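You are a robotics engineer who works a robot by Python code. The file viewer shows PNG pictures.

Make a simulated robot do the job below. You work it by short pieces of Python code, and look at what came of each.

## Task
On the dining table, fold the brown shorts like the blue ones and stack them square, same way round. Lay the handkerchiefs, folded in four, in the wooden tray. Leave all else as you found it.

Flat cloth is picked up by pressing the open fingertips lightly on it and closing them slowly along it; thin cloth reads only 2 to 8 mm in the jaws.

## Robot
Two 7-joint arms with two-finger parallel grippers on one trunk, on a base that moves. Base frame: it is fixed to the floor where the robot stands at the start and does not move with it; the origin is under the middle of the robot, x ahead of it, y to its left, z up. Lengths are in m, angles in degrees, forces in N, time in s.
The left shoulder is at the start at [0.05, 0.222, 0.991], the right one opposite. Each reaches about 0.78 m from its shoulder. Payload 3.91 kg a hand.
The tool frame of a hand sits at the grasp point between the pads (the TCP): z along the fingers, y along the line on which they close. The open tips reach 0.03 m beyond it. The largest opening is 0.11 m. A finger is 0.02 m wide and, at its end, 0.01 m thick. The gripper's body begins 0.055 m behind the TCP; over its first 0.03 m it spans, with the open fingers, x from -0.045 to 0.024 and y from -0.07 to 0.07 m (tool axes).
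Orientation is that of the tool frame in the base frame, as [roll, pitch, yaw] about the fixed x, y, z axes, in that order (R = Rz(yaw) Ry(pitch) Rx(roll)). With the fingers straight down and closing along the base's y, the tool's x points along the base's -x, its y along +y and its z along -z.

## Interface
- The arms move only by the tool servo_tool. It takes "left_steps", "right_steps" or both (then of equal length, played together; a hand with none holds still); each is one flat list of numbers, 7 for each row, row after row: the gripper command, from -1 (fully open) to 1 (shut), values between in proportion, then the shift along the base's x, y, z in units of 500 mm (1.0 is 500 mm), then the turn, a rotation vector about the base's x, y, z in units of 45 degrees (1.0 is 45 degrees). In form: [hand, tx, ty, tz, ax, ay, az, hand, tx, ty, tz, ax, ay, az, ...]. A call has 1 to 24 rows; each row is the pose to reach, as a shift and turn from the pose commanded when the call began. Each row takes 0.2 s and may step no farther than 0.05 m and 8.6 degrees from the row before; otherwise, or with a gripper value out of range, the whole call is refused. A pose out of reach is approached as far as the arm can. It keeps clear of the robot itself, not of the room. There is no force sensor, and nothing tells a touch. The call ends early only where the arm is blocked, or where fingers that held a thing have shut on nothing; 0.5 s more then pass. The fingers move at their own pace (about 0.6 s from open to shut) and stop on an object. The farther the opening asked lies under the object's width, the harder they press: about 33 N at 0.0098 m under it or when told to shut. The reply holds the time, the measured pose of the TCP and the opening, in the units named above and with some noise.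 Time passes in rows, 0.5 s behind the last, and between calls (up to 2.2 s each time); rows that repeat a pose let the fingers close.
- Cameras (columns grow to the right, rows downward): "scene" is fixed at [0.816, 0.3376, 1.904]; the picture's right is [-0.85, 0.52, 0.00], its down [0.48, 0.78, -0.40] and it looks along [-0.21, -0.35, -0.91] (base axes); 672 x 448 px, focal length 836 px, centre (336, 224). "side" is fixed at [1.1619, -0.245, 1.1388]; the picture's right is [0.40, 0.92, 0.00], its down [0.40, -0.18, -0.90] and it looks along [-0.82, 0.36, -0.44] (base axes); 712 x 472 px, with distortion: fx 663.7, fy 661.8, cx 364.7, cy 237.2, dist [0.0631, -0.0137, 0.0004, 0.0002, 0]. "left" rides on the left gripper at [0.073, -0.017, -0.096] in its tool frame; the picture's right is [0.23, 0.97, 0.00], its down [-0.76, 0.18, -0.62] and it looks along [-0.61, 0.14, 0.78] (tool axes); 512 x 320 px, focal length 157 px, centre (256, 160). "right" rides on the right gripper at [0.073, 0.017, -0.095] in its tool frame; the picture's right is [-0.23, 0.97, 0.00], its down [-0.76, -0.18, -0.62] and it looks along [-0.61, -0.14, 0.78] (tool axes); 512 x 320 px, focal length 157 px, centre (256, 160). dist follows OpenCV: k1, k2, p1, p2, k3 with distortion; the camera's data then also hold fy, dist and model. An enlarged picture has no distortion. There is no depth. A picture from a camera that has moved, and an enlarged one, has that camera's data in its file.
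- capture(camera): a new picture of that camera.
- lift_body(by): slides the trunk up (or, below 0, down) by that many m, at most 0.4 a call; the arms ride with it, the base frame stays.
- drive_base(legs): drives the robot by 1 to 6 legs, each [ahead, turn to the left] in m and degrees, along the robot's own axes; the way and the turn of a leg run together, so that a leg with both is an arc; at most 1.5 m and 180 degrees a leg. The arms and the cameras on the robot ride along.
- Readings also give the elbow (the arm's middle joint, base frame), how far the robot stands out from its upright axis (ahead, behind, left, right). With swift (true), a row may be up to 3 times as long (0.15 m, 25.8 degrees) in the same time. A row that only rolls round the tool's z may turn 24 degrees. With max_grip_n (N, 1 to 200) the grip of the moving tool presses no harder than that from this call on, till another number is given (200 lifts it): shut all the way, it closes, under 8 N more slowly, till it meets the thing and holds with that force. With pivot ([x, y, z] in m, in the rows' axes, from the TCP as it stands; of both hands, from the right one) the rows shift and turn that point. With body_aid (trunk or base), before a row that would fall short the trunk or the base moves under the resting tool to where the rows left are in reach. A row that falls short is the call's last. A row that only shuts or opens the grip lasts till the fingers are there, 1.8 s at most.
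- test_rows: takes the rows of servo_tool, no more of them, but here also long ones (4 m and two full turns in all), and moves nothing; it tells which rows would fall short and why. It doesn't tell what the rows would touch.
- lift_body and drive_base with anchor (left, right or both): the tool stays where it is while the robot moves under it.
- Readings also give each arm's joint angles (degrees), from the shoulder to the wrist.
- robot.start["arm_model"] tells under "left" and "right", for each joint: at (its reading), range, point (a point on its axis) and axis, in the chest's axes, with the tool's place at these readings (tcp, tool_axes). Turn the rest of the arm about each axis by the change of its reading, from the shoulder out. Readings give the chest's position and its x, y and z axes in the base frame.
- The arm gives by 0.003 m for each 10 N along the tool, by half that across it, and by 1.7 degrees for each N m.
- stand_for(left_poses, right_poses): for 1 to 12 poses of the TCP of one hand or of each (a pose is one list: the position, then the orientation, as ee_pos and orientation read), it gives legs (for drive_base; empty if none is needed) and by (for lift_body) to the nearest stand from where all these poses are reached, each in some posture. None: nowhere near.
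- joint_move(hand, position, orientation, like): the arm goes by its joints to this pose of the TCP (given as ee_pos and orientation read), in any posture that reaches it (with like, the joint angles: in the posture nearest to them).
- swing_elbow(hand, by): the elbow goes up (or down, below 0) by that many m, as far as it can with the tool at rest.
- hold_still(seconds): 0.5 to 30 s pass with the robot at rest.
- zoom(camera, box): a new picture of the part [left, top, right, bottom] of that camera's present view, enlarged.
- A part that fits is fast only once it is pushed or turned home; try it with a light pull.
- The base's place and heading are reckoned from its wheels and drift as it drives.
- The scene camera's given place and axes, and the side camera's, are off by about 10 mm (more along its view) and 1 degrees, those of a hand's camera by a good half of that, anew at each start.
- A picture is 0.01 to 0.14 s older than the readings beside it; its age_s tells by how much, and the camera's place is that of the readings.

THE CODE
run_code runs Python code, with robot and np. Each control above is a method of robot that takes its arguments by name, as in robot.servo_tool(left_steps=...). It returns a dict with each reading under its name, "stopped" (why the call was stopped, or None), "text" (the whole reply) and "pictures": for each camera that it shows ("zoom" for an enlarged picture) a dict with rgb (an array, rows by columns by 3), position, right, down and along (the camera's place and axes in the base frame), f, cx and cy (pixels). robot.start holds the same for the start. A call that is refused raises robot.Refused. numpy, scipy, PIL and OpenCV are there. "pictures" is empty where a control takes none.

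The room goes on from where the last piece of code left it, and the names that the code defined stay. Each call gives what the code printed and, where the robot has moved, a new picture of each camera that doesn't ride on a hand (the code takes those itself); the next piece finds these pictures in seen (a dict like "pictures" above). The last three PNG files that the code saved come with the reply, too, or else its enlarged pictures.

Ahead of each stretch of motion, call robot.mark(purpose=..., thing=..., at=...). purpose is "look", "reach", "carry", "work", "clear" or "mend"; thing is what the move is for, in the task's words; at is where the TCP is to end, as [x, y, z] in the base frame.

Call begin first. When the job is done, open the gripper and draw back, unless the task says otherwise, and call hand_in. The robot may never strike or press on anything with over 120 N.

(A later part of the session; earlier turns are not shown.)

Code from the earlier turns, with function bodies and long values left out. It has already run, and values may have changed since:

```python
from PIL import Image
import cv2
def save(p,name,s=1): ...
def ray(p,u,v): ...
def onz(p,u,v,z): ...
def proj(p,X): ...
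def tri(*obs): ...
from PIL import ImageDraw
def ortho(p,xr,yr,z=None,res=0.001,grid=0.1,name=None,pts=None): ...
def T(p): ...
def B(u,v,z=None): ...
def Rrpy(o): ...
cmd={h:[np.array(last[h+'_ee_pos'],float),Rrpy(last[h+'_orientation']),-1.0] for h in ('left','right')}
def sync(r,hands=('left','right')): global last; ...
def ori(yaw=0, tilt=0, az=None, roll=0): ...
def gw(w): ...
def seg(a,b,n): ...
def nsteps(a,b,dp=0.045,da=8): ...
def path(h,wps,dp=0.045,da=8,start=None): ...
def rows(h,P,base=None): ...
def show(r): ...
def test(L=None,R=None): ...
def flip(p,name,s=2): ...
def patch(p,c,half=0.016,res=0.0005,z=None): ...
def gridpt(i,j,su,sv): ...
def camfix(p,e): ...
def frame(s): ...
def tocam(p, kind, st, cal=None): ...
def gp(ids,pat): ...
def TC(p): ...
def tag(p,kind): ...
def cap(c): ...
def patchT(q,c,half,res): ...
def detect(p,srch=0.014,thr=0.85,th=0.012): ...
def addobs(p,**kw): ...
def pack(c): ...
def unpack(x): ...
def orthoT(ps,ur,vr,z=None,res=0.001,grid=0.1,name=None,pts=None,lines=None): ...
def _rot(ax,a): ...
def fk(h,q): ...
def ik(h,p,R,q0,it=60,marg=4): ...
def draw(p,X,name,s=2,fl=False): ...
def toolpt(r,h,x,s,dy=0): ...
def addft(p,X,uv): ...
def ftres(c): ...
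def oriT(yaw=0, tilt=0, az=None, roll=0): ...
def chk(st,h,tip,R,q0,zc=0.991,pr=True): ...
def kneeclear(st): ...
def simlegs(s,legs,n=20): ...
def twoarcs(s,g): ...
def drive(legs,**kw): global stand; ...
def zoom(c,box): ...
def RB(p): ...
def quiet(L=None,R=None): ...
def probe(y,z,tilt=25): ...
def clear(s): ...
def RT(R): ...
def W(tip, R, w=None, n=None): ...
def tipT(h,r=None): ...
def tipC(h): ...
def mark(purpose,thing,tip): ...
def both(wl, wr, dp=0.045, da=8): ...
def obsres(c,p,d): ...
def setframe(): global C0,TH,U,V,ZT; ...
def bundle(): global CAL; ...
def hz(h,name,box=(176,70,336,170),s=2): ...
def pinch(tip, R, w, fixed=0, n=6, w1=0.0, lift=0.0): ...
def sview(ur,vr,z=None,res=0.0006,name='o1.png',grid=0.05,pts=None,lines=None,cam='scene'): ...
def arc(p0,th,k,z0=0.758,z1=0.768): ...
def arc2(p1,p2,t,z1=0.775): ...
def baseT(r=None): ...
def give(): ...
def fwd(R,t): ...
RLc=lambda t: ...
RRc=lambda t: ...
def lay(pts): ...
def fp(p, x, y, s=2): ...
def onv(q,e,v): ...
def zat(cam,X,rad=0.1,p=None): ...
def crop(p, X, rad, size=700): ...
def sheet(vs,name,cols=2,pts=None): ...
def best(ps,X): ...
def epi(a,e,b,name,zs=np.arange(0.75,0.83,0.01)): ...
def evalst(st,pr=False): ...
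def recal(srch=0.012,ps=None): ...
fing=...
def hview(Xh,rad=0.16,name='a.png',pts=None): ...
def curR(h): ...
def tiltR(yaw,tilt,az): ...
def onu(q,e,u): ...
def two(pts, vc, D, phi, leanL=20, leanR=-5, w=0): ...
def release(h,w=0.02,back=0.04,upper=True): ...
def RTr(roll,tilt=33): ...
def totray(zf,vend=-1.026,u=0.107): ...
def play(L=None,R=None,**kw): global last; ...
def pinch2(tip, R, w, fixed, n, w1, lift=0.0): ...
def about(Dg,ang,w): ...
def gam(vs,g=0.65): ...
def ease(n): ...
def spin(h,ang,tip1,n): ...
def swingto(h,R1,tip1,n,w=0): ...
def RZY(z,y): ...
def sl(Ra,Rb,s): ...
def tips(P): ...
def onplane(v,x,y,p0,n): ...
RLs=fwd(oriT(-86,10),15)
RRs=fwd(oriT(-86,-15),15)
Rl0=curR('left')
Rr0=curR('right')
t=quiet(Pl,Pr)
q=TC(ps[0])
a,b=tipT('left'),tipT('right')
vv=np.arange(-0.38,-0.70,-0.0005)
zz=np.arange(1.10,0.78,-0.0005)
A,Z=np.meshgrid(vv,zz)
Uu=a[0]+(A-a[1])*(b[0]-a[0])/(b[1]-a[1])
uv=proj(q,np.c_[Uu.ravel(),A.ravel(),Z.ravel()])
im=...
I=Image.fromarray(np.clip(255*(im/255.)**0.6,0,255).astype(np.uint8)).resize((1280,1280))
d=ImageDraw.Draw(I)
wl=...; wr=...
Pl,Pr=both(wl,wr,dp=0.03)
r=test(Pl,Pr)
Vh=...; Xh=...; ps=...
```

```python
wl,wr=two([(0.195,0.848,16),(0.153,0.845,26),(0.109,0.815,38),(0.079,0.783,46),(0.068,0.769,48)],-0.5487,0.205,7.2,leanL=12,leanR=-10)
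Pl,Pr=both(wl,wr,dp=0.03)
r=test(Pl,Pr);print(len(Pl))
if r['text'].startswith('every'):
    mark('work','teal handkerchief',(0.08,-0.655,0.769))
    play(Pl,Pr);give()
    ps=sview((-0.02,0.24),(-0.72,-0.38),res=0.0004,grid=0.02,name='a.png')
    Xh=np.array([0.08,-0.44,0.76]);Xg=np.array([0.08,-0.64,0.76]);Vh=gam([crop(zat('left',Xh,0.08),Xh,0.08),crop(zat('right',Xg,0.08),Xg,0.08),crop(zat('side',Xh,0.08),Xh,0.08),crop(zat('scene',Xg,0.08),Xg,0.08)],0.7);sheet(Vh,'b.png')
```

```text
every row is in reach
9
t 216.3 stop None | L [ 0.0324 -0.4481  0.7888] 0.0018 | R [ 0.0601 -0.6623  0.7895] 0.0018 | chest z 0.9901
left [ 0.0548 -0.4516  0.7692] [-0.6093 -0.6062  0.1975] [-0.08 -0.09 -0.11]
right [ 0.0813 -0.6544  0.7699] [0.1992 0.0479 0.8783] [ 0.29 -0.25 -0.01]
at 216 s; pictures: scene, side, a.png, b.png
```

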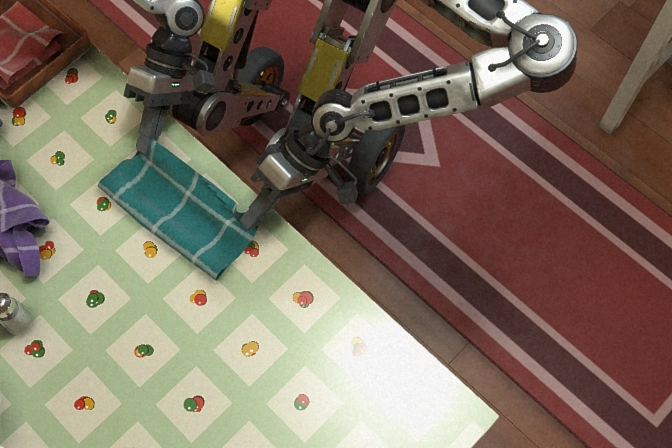

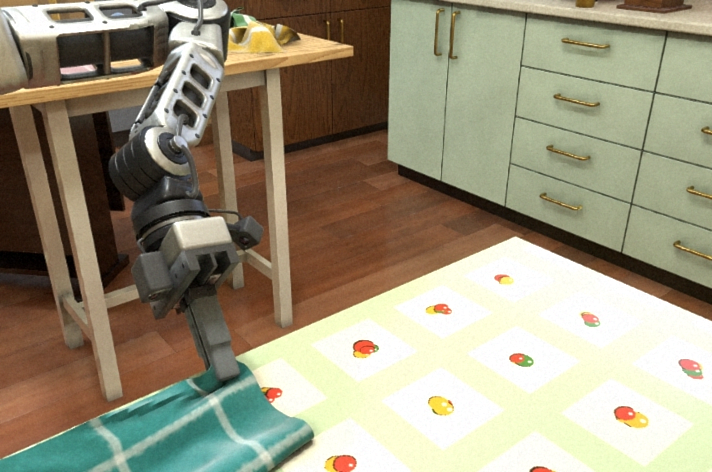

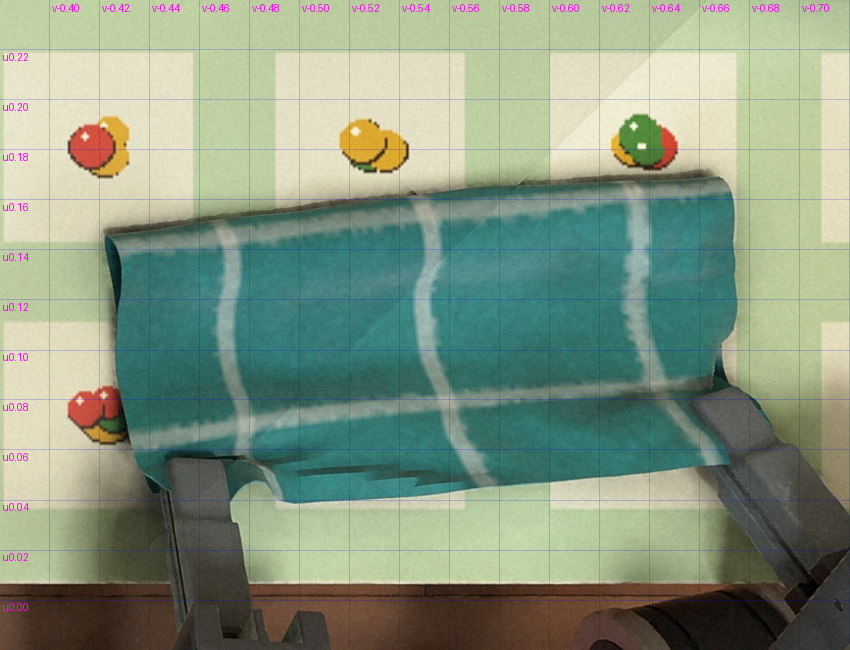

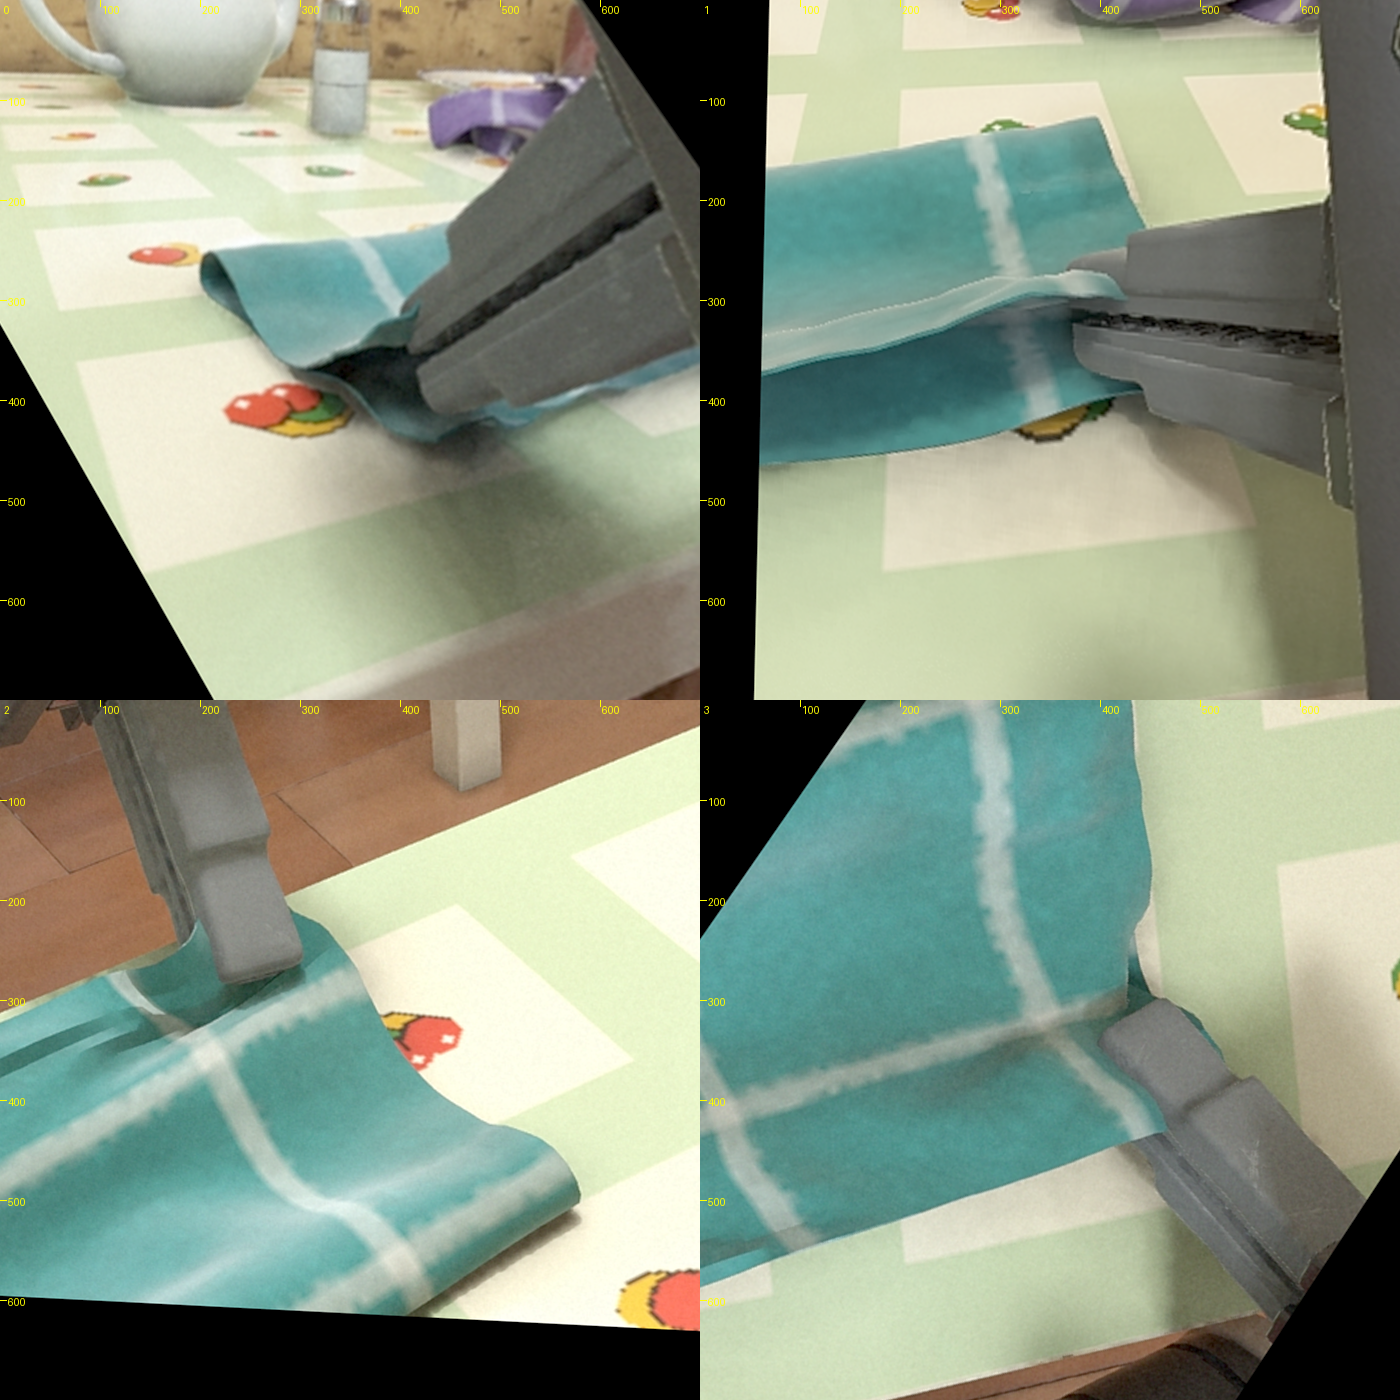

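```python
print('bottom right stripe',onz(Vh[1],345,415,0.752),'edge',onz(Vh[1],65,465,0.752),onz(Vh[1],440,392,0.752))
print('bottom left corner',onz(Vh[0],437,441,0.752),onz(Vh[0],437,441,0.756),onz(Vh[0],510,425,0.752),onz(Vh[0],690,365,0.752))
print('top stripe end right',tri((Vh[1],385,293),(Vh[3],445,435)),'top 4cm cross', onz(Vh[3],335,320,0.762))
print('top left stripe end',onz(Vh[2],115,275,0.772), 'left 4cm stripe',onz(Vh[2],340,285,0.76))
```

```text
bottom right stripe [ 0.0678 -0.6374  0.752 ] edge [ 0.0621 -0.5773  0.752 ] [ 0.0716 -0.6602  0.752 ]
bottom left corner [ 0.0507 -0.4461  0.752 ] [ 0.0457 -0.4423  0.756 ] [ 0.0505 -0.4645  0.752 ] [ 0.058  -0.5291  0.752 ]
top stripe end right (array([ 0.0638, -0.6431,  0.7943]), [0.00011599770742572144, 0.00011599770742555269]) top 4cm cross [ 0.088  -0.6358  0.762 ]
top left stripe end [ 0.0372 -0.4771  0.772 ] left 4cm stripe [ 0.0579 -0.4296  0.76  ]
at 216 s; pictures: none, as the robot has not moved
```

```python
wl,wr=two([(0.092,0.795,44),(0.118,0.808,40),(0.100,0.785,45),(0.089,0.769,48)],-0.5487,0.205,6.8,leanL=12,leanR=-10)
Pl,Pr=both(wl,wr,dp=0.025)
r=test(Pl,Pr);print(len(Pl))
if r['text'].startswith('every'):
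    mark('work','teal handkerchief',(0.10,-0.652,0.769))
    play(Pl,Pr);give()
    ps=sview((-0.0,0.24),(-0.72,-0.38),res=0.0004,grid=0.02,name='a.png')
    Xh=np.array([0.09,-0.44,0.76]);Xg=np.array([0.09,-0.64,0.76]);Vh=gam([crop(zat('left',Xh,0.08),Xh,0.08),crop(zat('right',Xg,0.08),Xg,0.08),crop(zat('side',Xh,0.08),Xh,0.08),crop(zat('scene',Xg,0.08),Xg,0.08)],0.7);sheet(Vh,'b.png')
```

```text
every row is in reach
7
t 218.2 stop None | L [ 0.0539 -0.4447  0.7889] 0.0018 | R [ 0.0805 -0.6595  0.7893] 0.0018 | chest z 0.9899
left [ 0.0763 -0.4484  0.7693] [-0.6636 -0.2205  0.2684] [-0.3  -0.04 -0.03]
right [ 0.1017 -0.6518  0.7695] [0.4422 0.0263 0.4753] [-0.13  0.08  0.05]
at 218 s; pictures: scene, side, a.png, b.png
```

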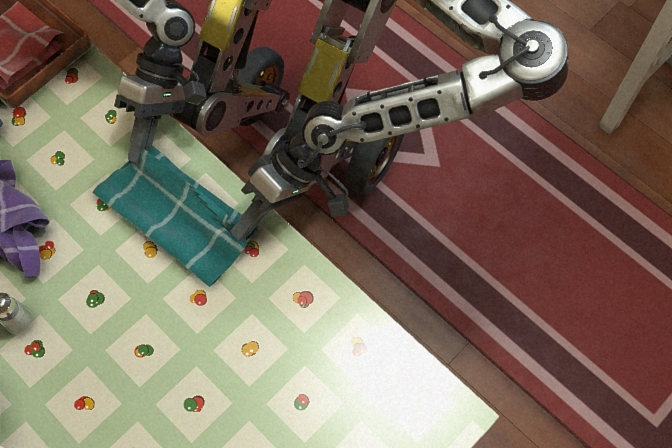

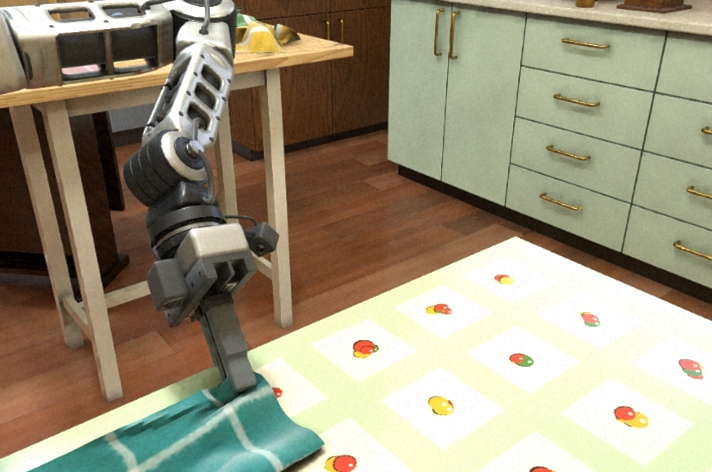

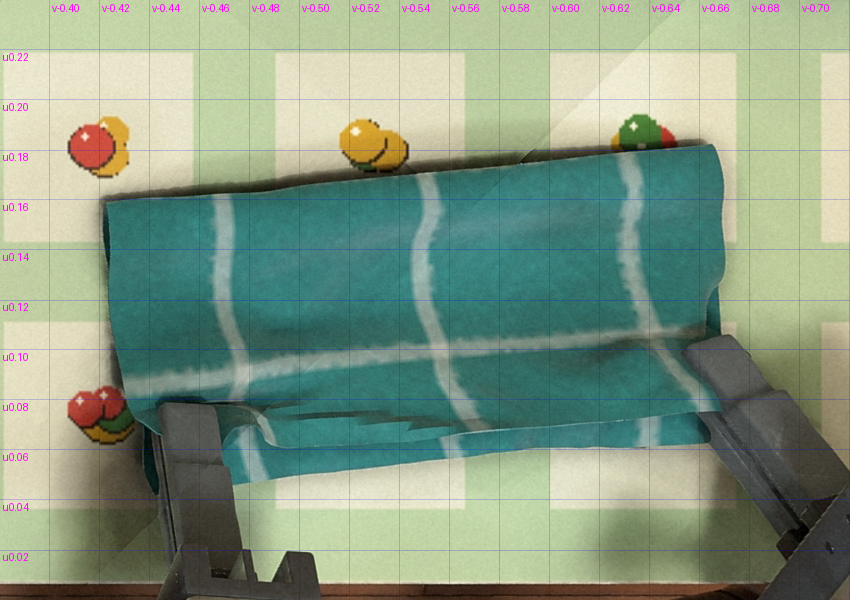

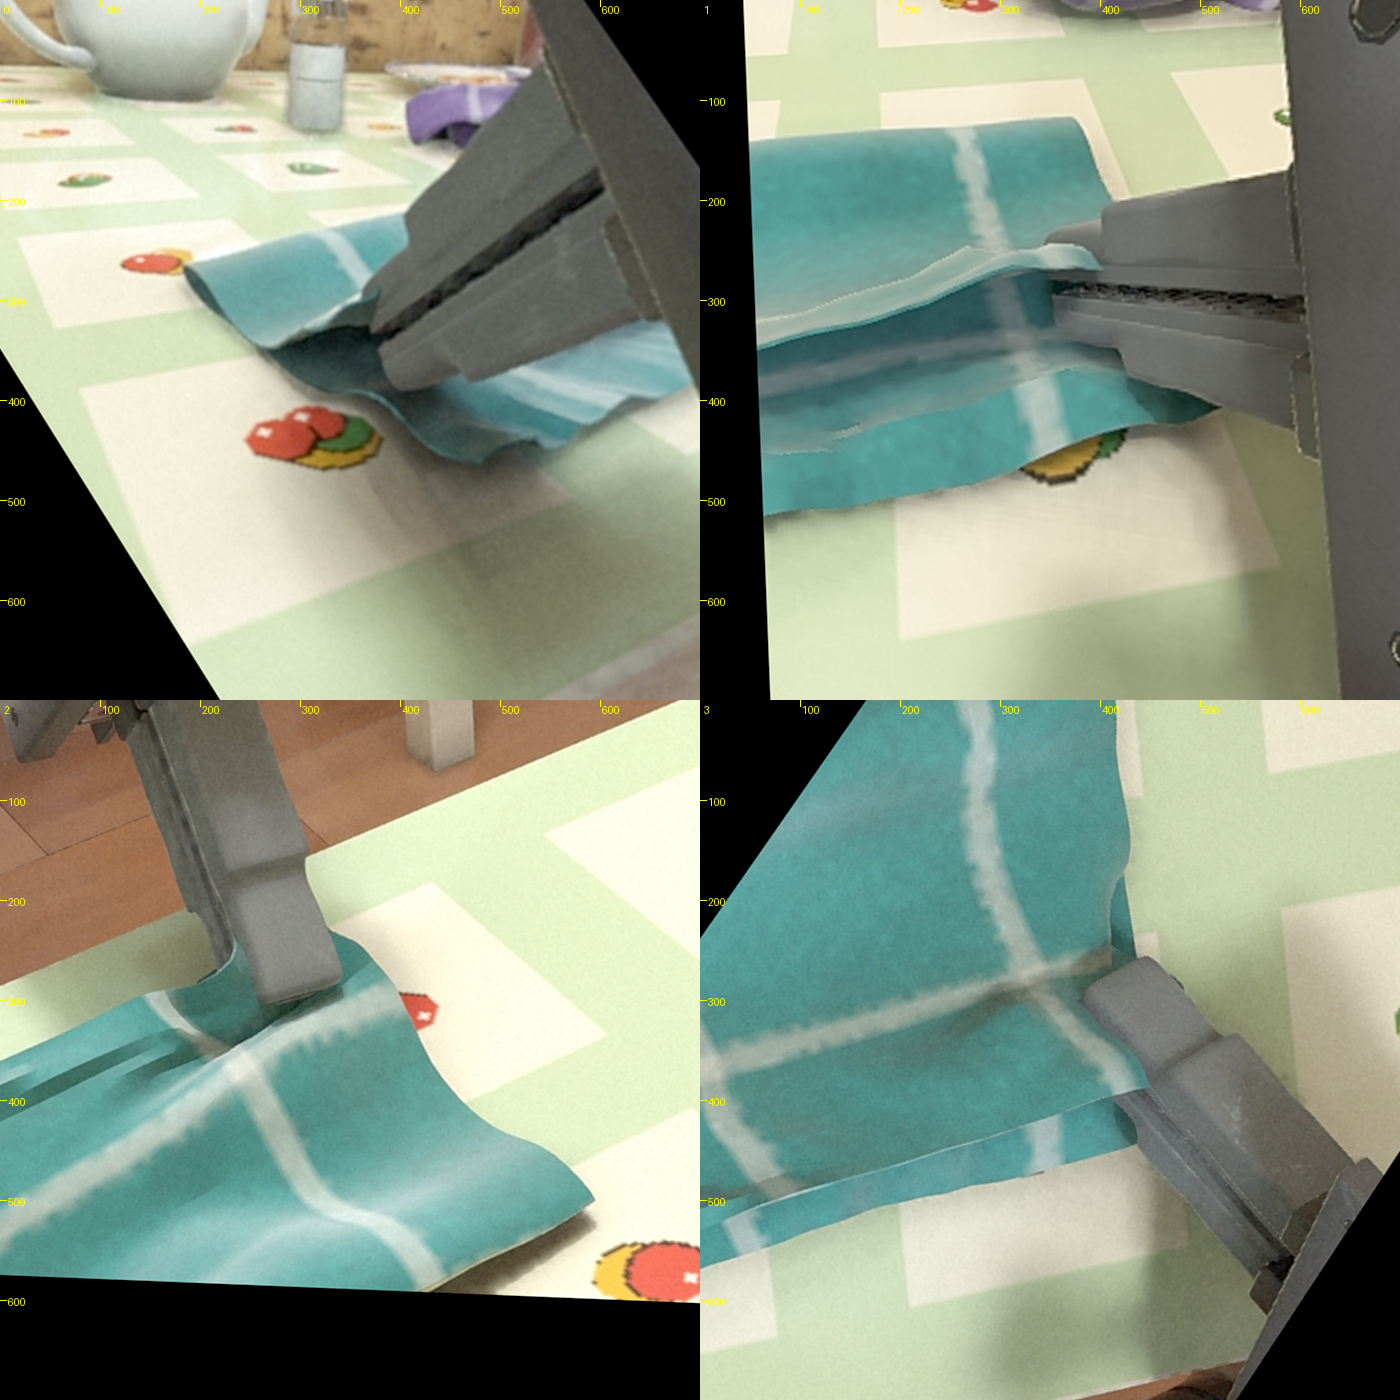

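```python
wl,wr=two([(0.084,0.768,48,1)],-0.5487,0.205,6.8,leanL=12,leanR=-10)
Pl,Pr=both(wl,wr)
sv={h:list(cmd[h]) for h in cmd}
cmd['left']=list(Pl[-1]);cmd['right']=list(Pr[-1])
Pl+=path('left',release('left'));Pr+=path('right',release('right'))
cmd.update(sv)
print(tips(Pl)[-1],tips(Pr)[-1])
RM2=oriT(-173.5,18,6.5)
Pr2=path('right',[W((0.08,-0.635,0.83),sl(curR('right'),RM2,.4),0.03),W((0.10,-0.56,0.82),RM2,0.044)],start=Pr[-1],da=8.4)
Pl2=path('left',[W((0.025,-0.40,0.86),fwd(oriT(-85,20),30),0.03,len(Pr2))],start=Pl[-1])
r=test(Pl+Pl2,Pr+Pr2);print(len(Pr+Pr2))
P3=path('right',[W((0.112,-0.553,0.753),RM2,0.044)],start=Pr2[-1]);test(R=Pr+Pr2+P3)
```

```text
[ 0.0474 -0.4434  0.8001] [ 0.0733 -0.6621  0.8003]
every row is in reach
19
every row is in reach
at 218 s; pictures: scene, side
```

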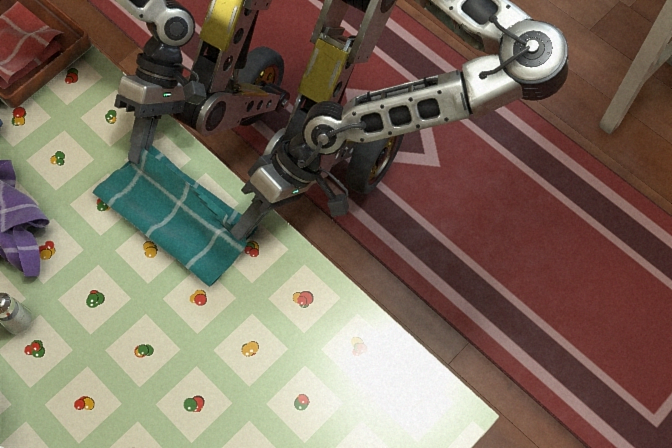

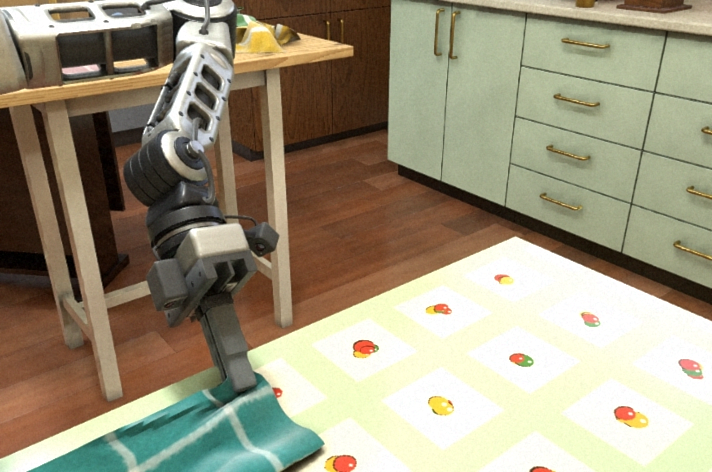

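```python
mark('clear','teal handkerchief',(0.073,-0.662,0.80))
play(Pl,Pr)
ps=sview((-0.0,0.24),(-0.72,-0.38),res=0.0004,grid=0.02,name='a.png')
Vh=gam([crop(zat('left',Xh,0.08),Xh,0.08),crop(zat('right',Xg,0.08),Xg,0.08),crop(zat('side',Xh,0.08),Xh,0.08),crop(zat('scene',Xg,0.08),Xg,0.08)],0.7);sheet(Vh,'b.png')
```

```text
t 220.3 stop None | L [ 0.025  -0.44    0.8198] 0.0202 | R [ 0.0528 -0.67    0.8199] 0.0203 | chest z 0.9911
at 220 s; pictures: scene, side, a.png, b.png
```

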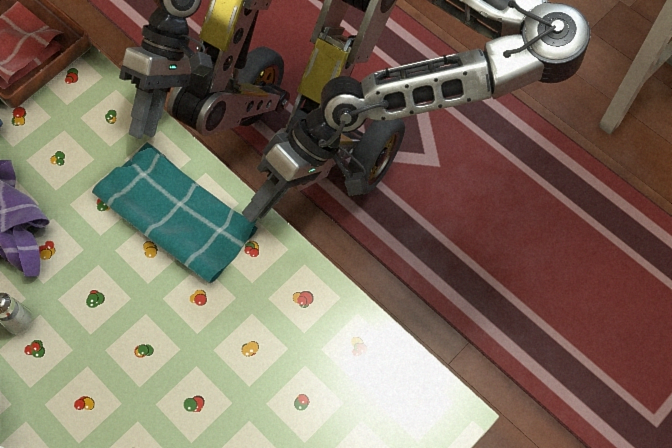

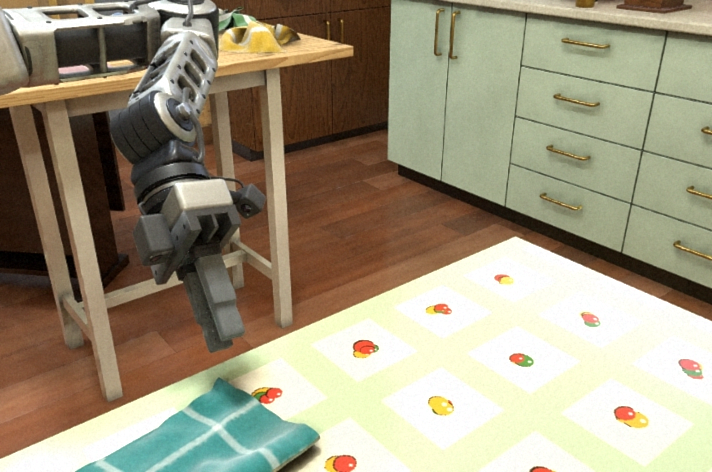

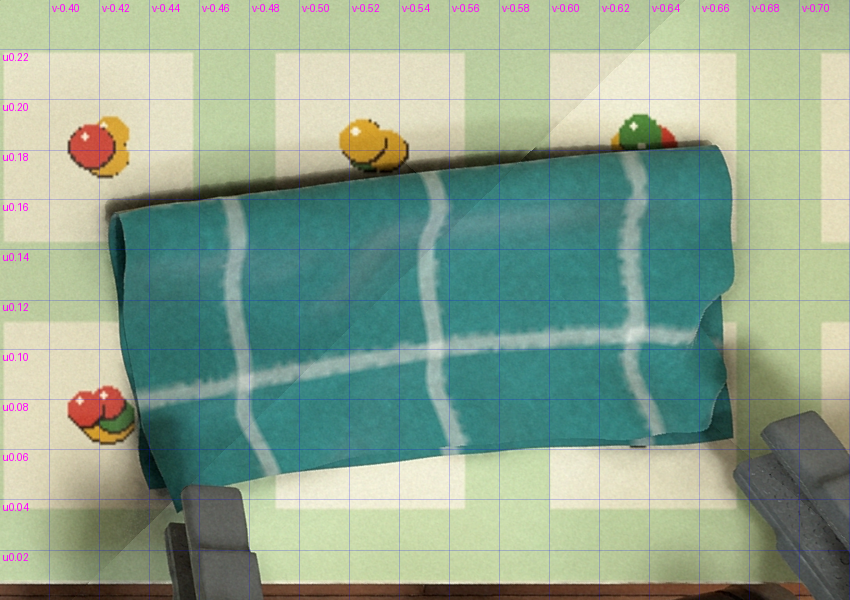

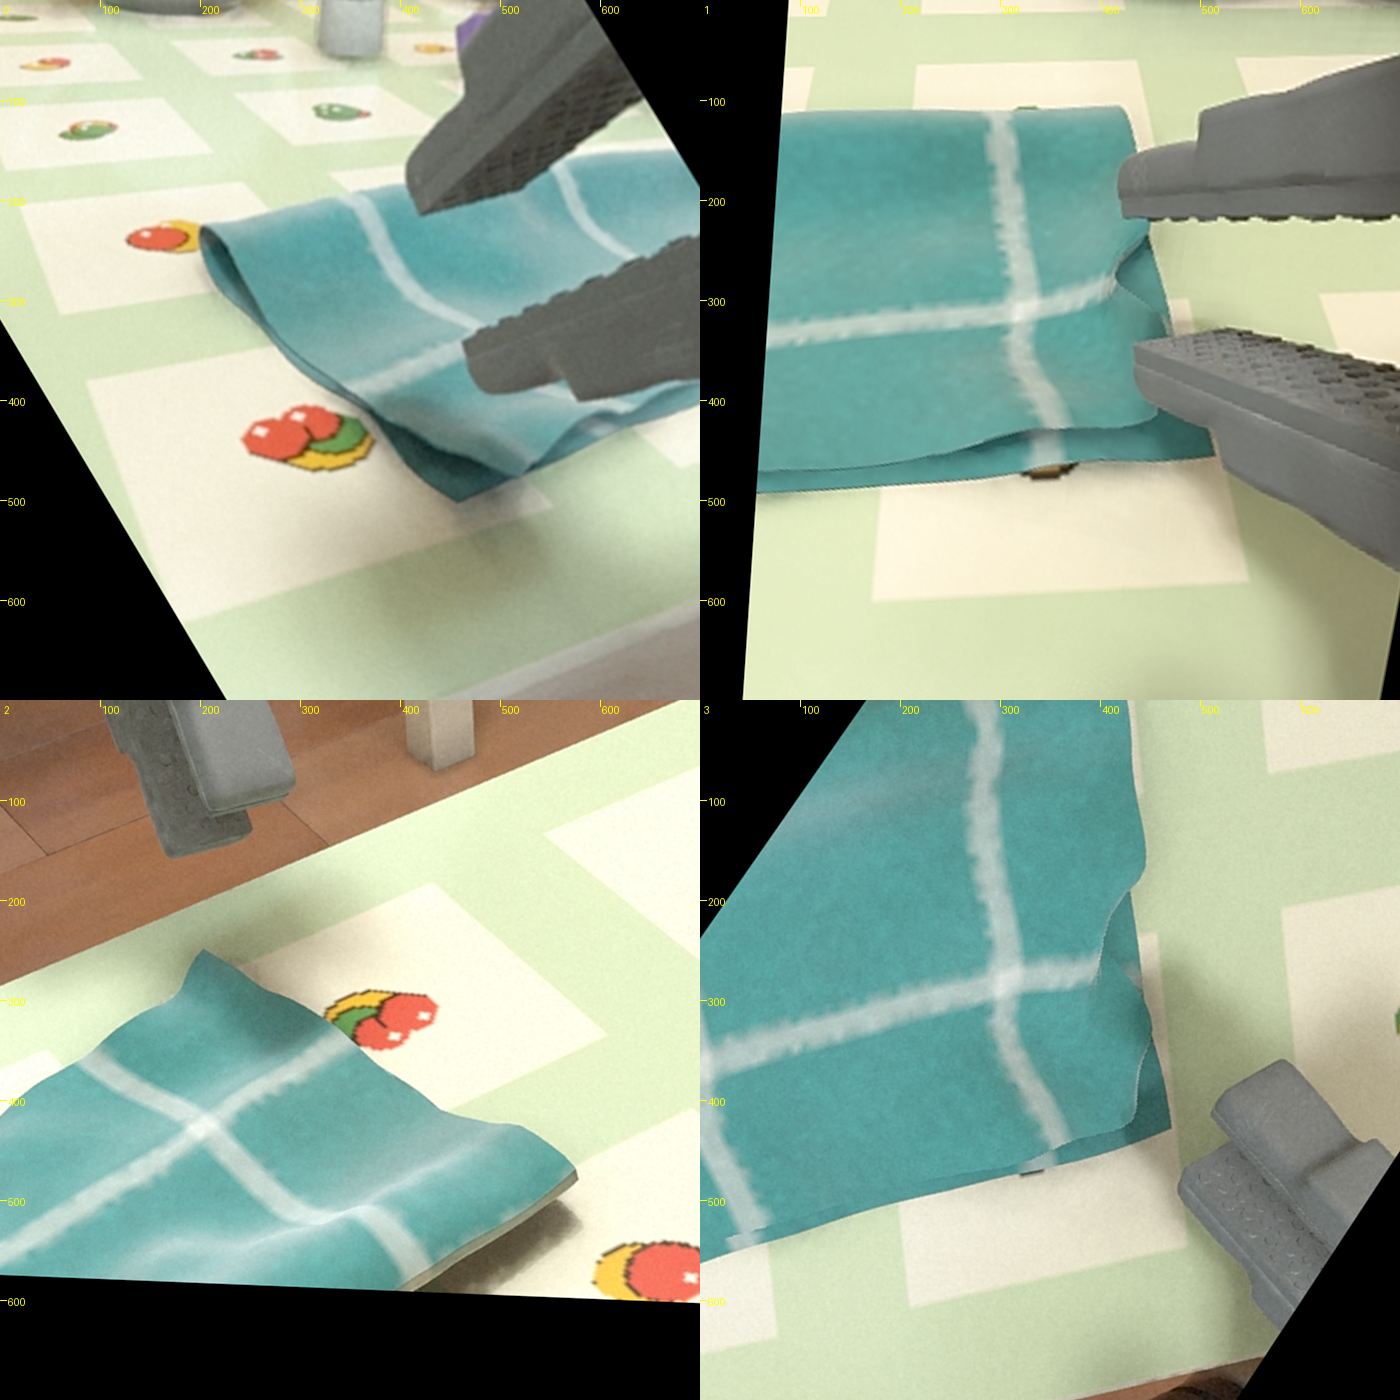

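```python
RM2=oriT(-174.5,16,5.5);wM=0.042
tM=np.array([0.114,-0.5512,0.7535])
Pr=path('right',[W((0.085,-0.63,0.825),sl(curR('right'),RM2,.45),0.03),W(tM+[-0.003,-0.004,0.04],RM2,wM),W(tM+[0,0,0.008],RM2,wM,2),W(tM,RM2,wM,2)],da=8.4)
Pl=path('left',[W((0.03,-0.37,0.86),fwd(oriT(-85,20),30),0.03,8)])
r=test(Pl,Pr);print(len(Pr))
if r['text'].startswith('every'):
    mark('reach','teal handkerchief',tM)
    play(Pl,Pr);give()
    ps=sview((-0.0,0.24),(-0.72,-0.38),res=0.0004,grid=0.02,name='a.png')
    Vh=gam([crop(zat('right',tM,0.08),tM,0.08),crop(zat('left',tM,0.12),tM,0.12)],0.7);sheet(Vh,'b.png')
```

```text
every row is in reach
17
t 224.0 stop None | L [ 0.0147 -0.36    0.8847] 0.0291 | R [ 0.1064 -0.5514  0.7835] 0.0403 | chest z 0.9909
left [ 0.0296 -0.3703  0.8608] [-0.3988 -0.2992  0.7626] [-0.09 -0.07 -0.18]
right [ 0.1146 -0.5507  0.7547] [0.6056 0.4828 1.1623] [-0.18 -0.07 -0.05]
at 224 s; pictures: scene, side, a.png, b.png
```

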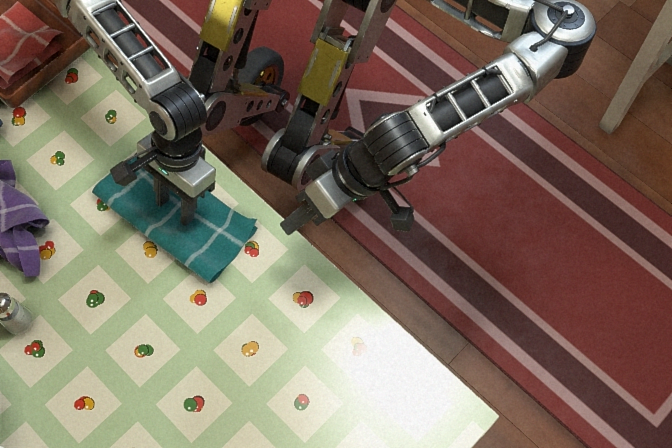

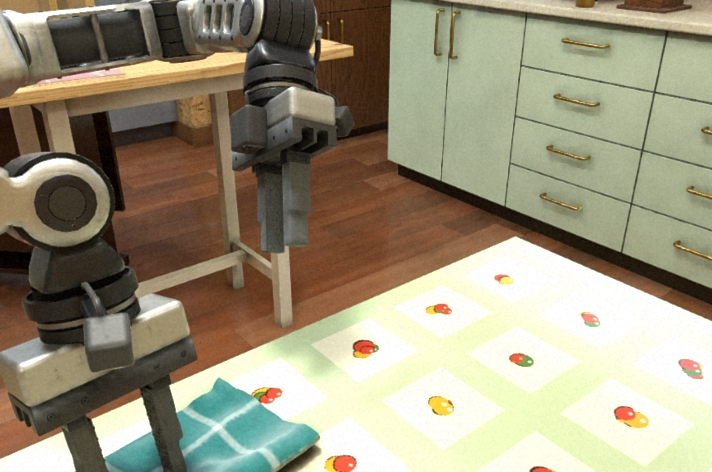

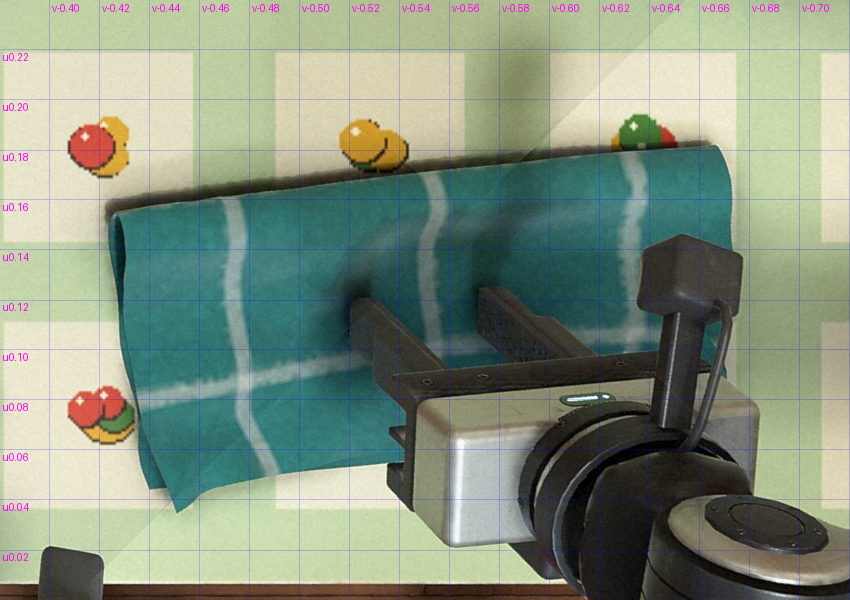

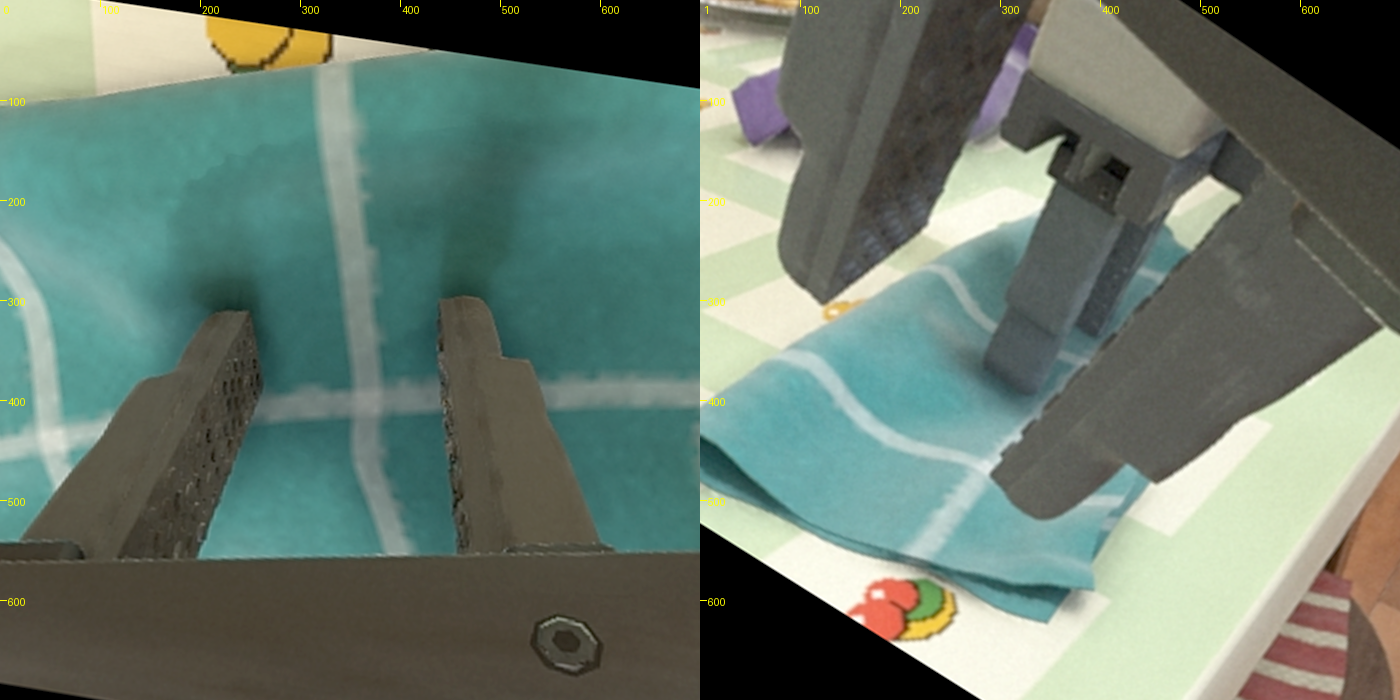

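```python
tM[2]=0.7526
mark('work','teal handkerchief',tM)
play(R=path('right',[W(tM,RM2,0.0405,1)]+pinch(tM,RM2,0.0405,0,7,0.0)))
give()
ps=sview((-0.0,0.24),(-0.72,-0.38),res=0.0004,grid=0.02,name='a.png')
Vh=gam([crop(zat('right',tM,0.12),tM,0.12),crop(zat('left',tM,0.12),tM,0.12)],0.7);sheet(Vh,'b.png')
```

```text
t 227.1 stop None | L [ 0.0147 -0.3602  0.8848] 0.0291 | R [ 0.1064 -0.5515  0.7834] 0.0018 | chest z 0.9909
left [ 0.0295 -0.3705  0.8609] [-0.4512 -0.4922  0.8626] [-0.09 -0.07 -0.18]
right [ 0.1147 -0.5507  0.7546] [0.7174 0.4547 1.9766] [ 0.04 -0.09 -0.1 ]
at 227 s; pictures: scene, side, a.png, b.png
```

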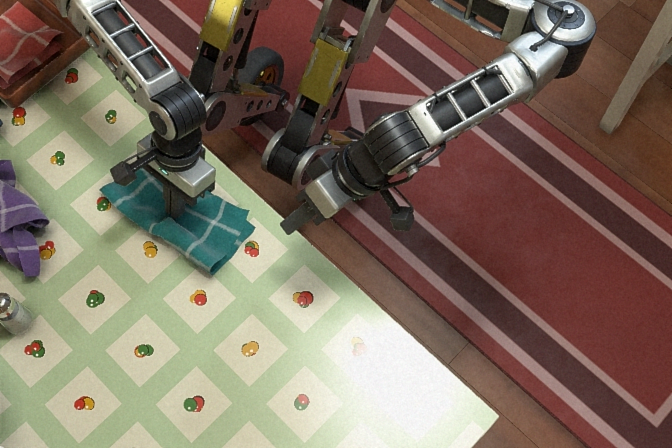

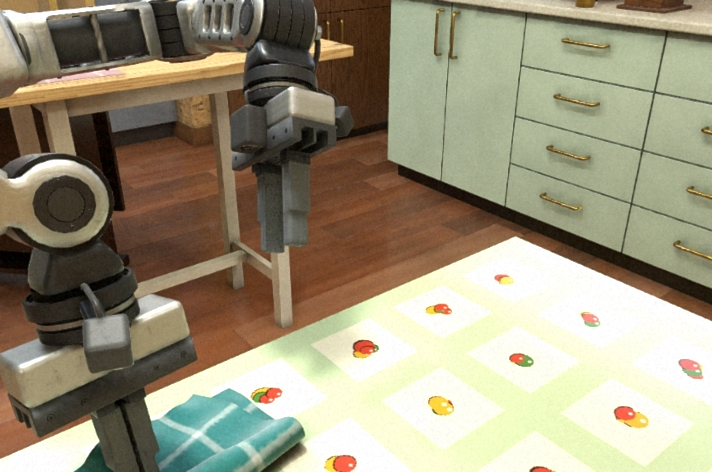

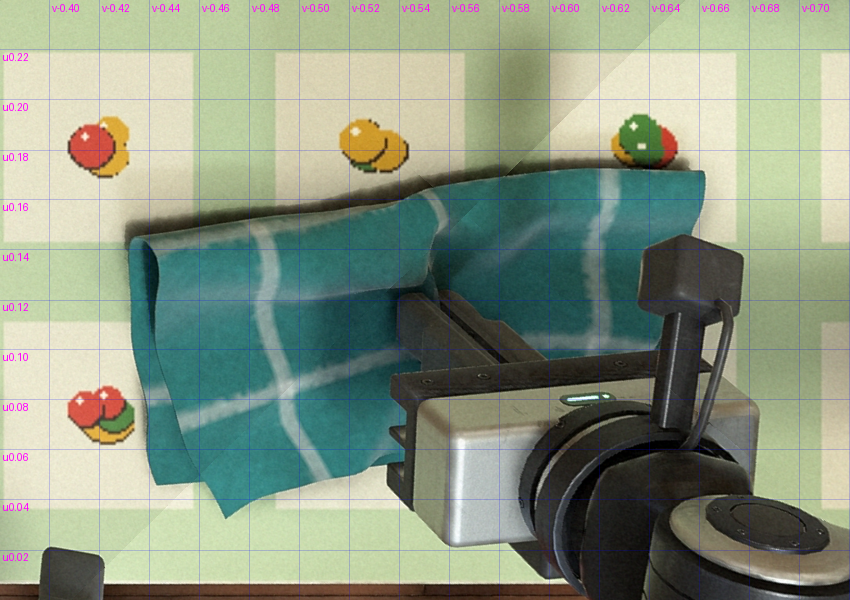

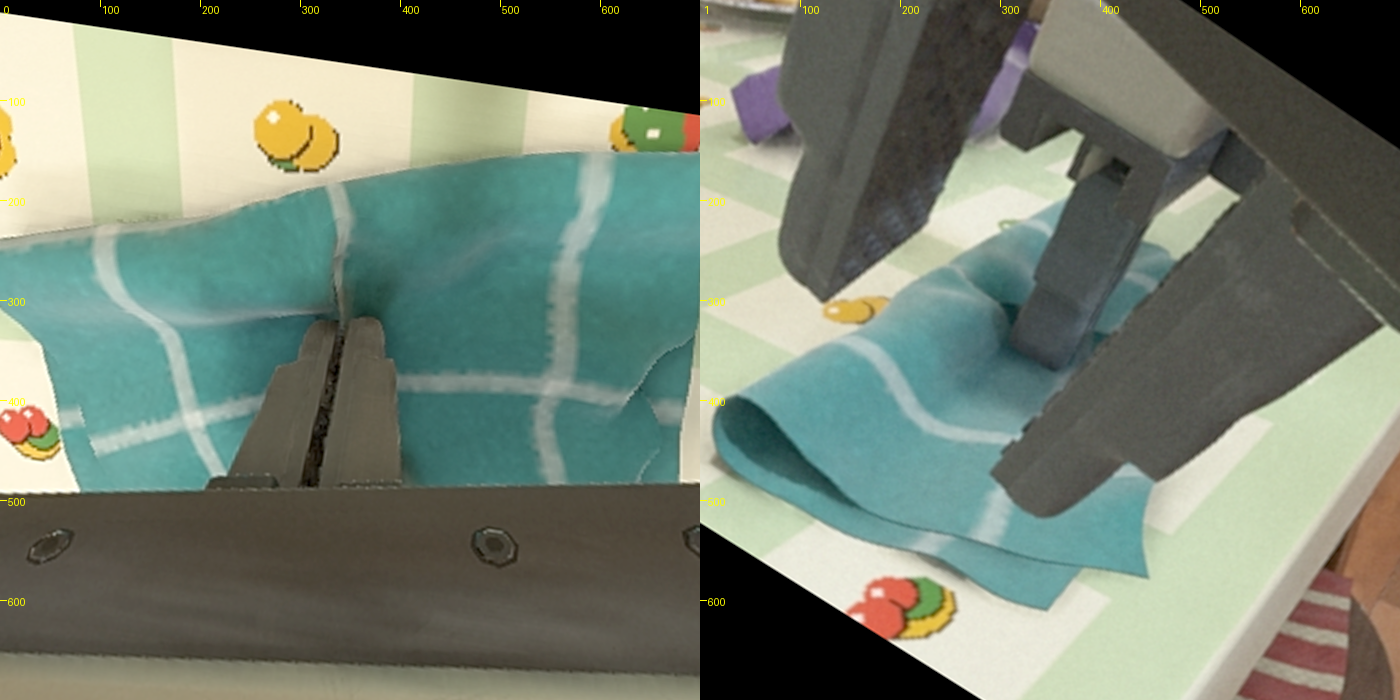

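```python
mark('mend','teal handkerchief',tM)
wp=[W(tM+[0,0,0.0005],RM2,w,1) for w in(0.012,0.02,0.028,0.036,0.044,0.044)]
RE=oriT(-176,3,4)
Pr=path('right',wp+[W(tM+[0,-0.004,0.03],RM2,0.044,2),W((0.118,-0.655,0.80),RE,0.036)],dp=0.035)
t=quiet(R=Pr);print(t)
if t.startswith('every'):
    play(R=Pr)
    ps=sview((-0.0,0.24),(-0.72,-0.38),res=0.0004,grid=0.02,name='a.png')
    Xg=np.array([0.115,-0.66,0.755]);Vh=gam([crop(zat('right',Xg,0.08),Xg,0.08),crop(zat('scene',Xg,0.08),Xg,0.08)],0.7);sheet(Vh,'b.png')
```

```text
every row is in reach
t 235.7 stop None | L [ 0.0147 -0.3598  0.8845] 0.0291 | R [ 0.1168 -0.6557  0.8297] 0.0355 | chest z 0.9914
at 236 s; pictures: scene, side, a.png, b.png
```

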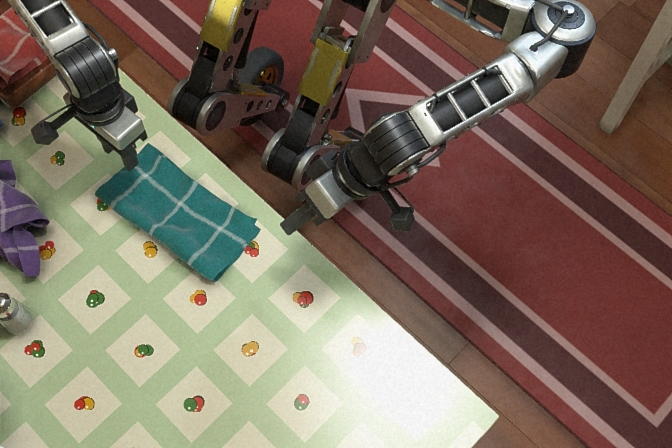

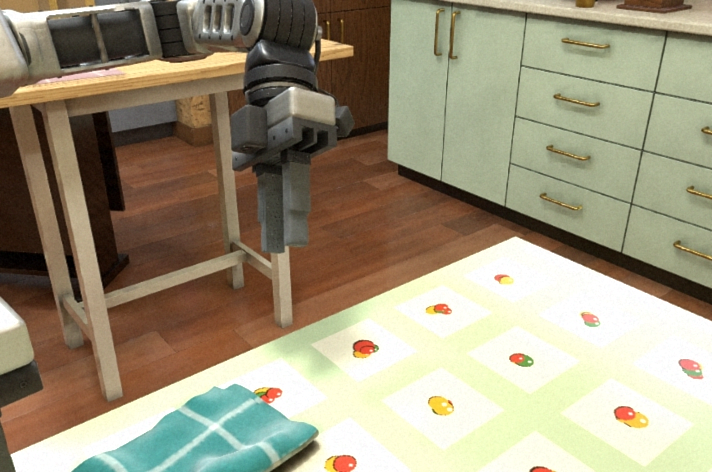

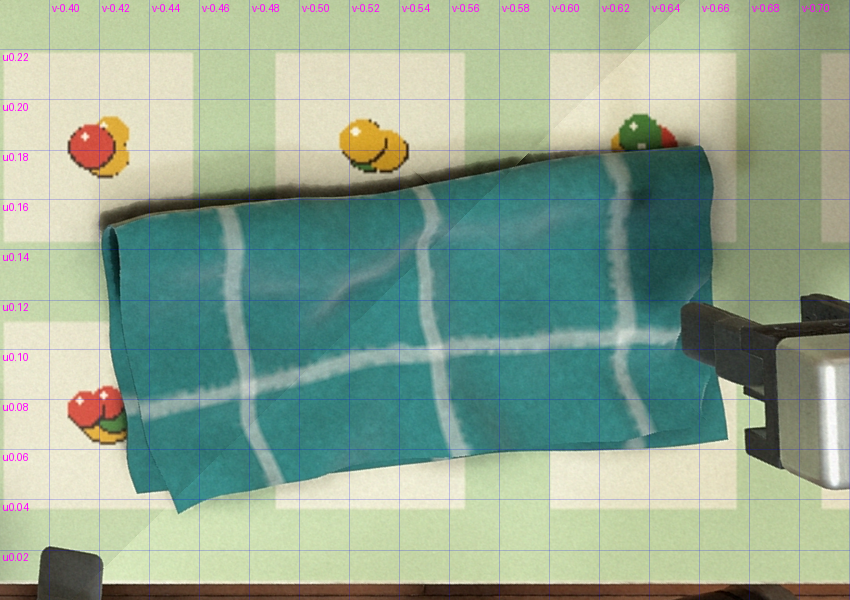

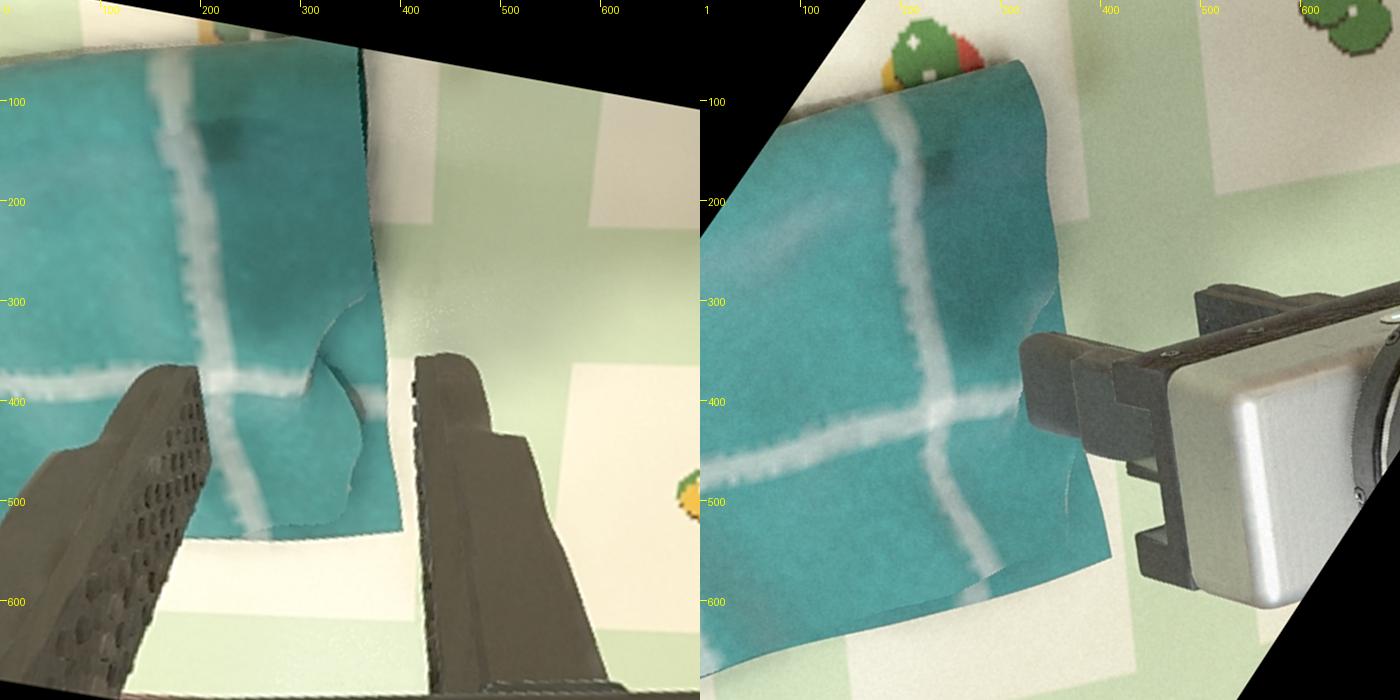

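```python
RE=oriT(-176,0,0,2.5);wE=0.0355
tE=np.array([0.124,-0.6545,0.7488])
Pr=path('right',[W(tE+[0,0,0.01],RE,wE,2),W(tE,RE,wE,2)])
t=quiet(R=Pr);print(t)
if t.startswith('every'):
    mark('reach','teal handkerchief',tE)
    play(R=Pr);give();print(fing('right'))
    Vh=gam([crop(zat('right',Xg,0.05),Xg,0.05),crop(zat('scene',Xg,0.05),Xg,0.05)],0.7);sheet(Vh,'b.png')
```

```text
every row is in reach
t 236.7 stop None | L [ 0.0145 -0.3599  0.8849] 0.0291 | R [ 0.1251 -0.6557  0.7815] 0.0355 | chest z 0.9915
left [ 0.0294 -0.3702  0.861 ] [-0.6431 -0.216   0.9888] [-0.07 -0.16 -0.14]
right [ 0.1251 -0.6544  0.7515] [1.1004 0.0997 2.7265] [-0.08 -0.06  0.1 ]
[[ 0.1139 -0.6374  0.7522]
 [ 0.1338 -0.636   0.7523]
 [ 0.1164 -0.6728  0.7507]
 [ 0.1363 -0.6714  0.7508]]
at 237 s; pictures: scene, side, b.png
```

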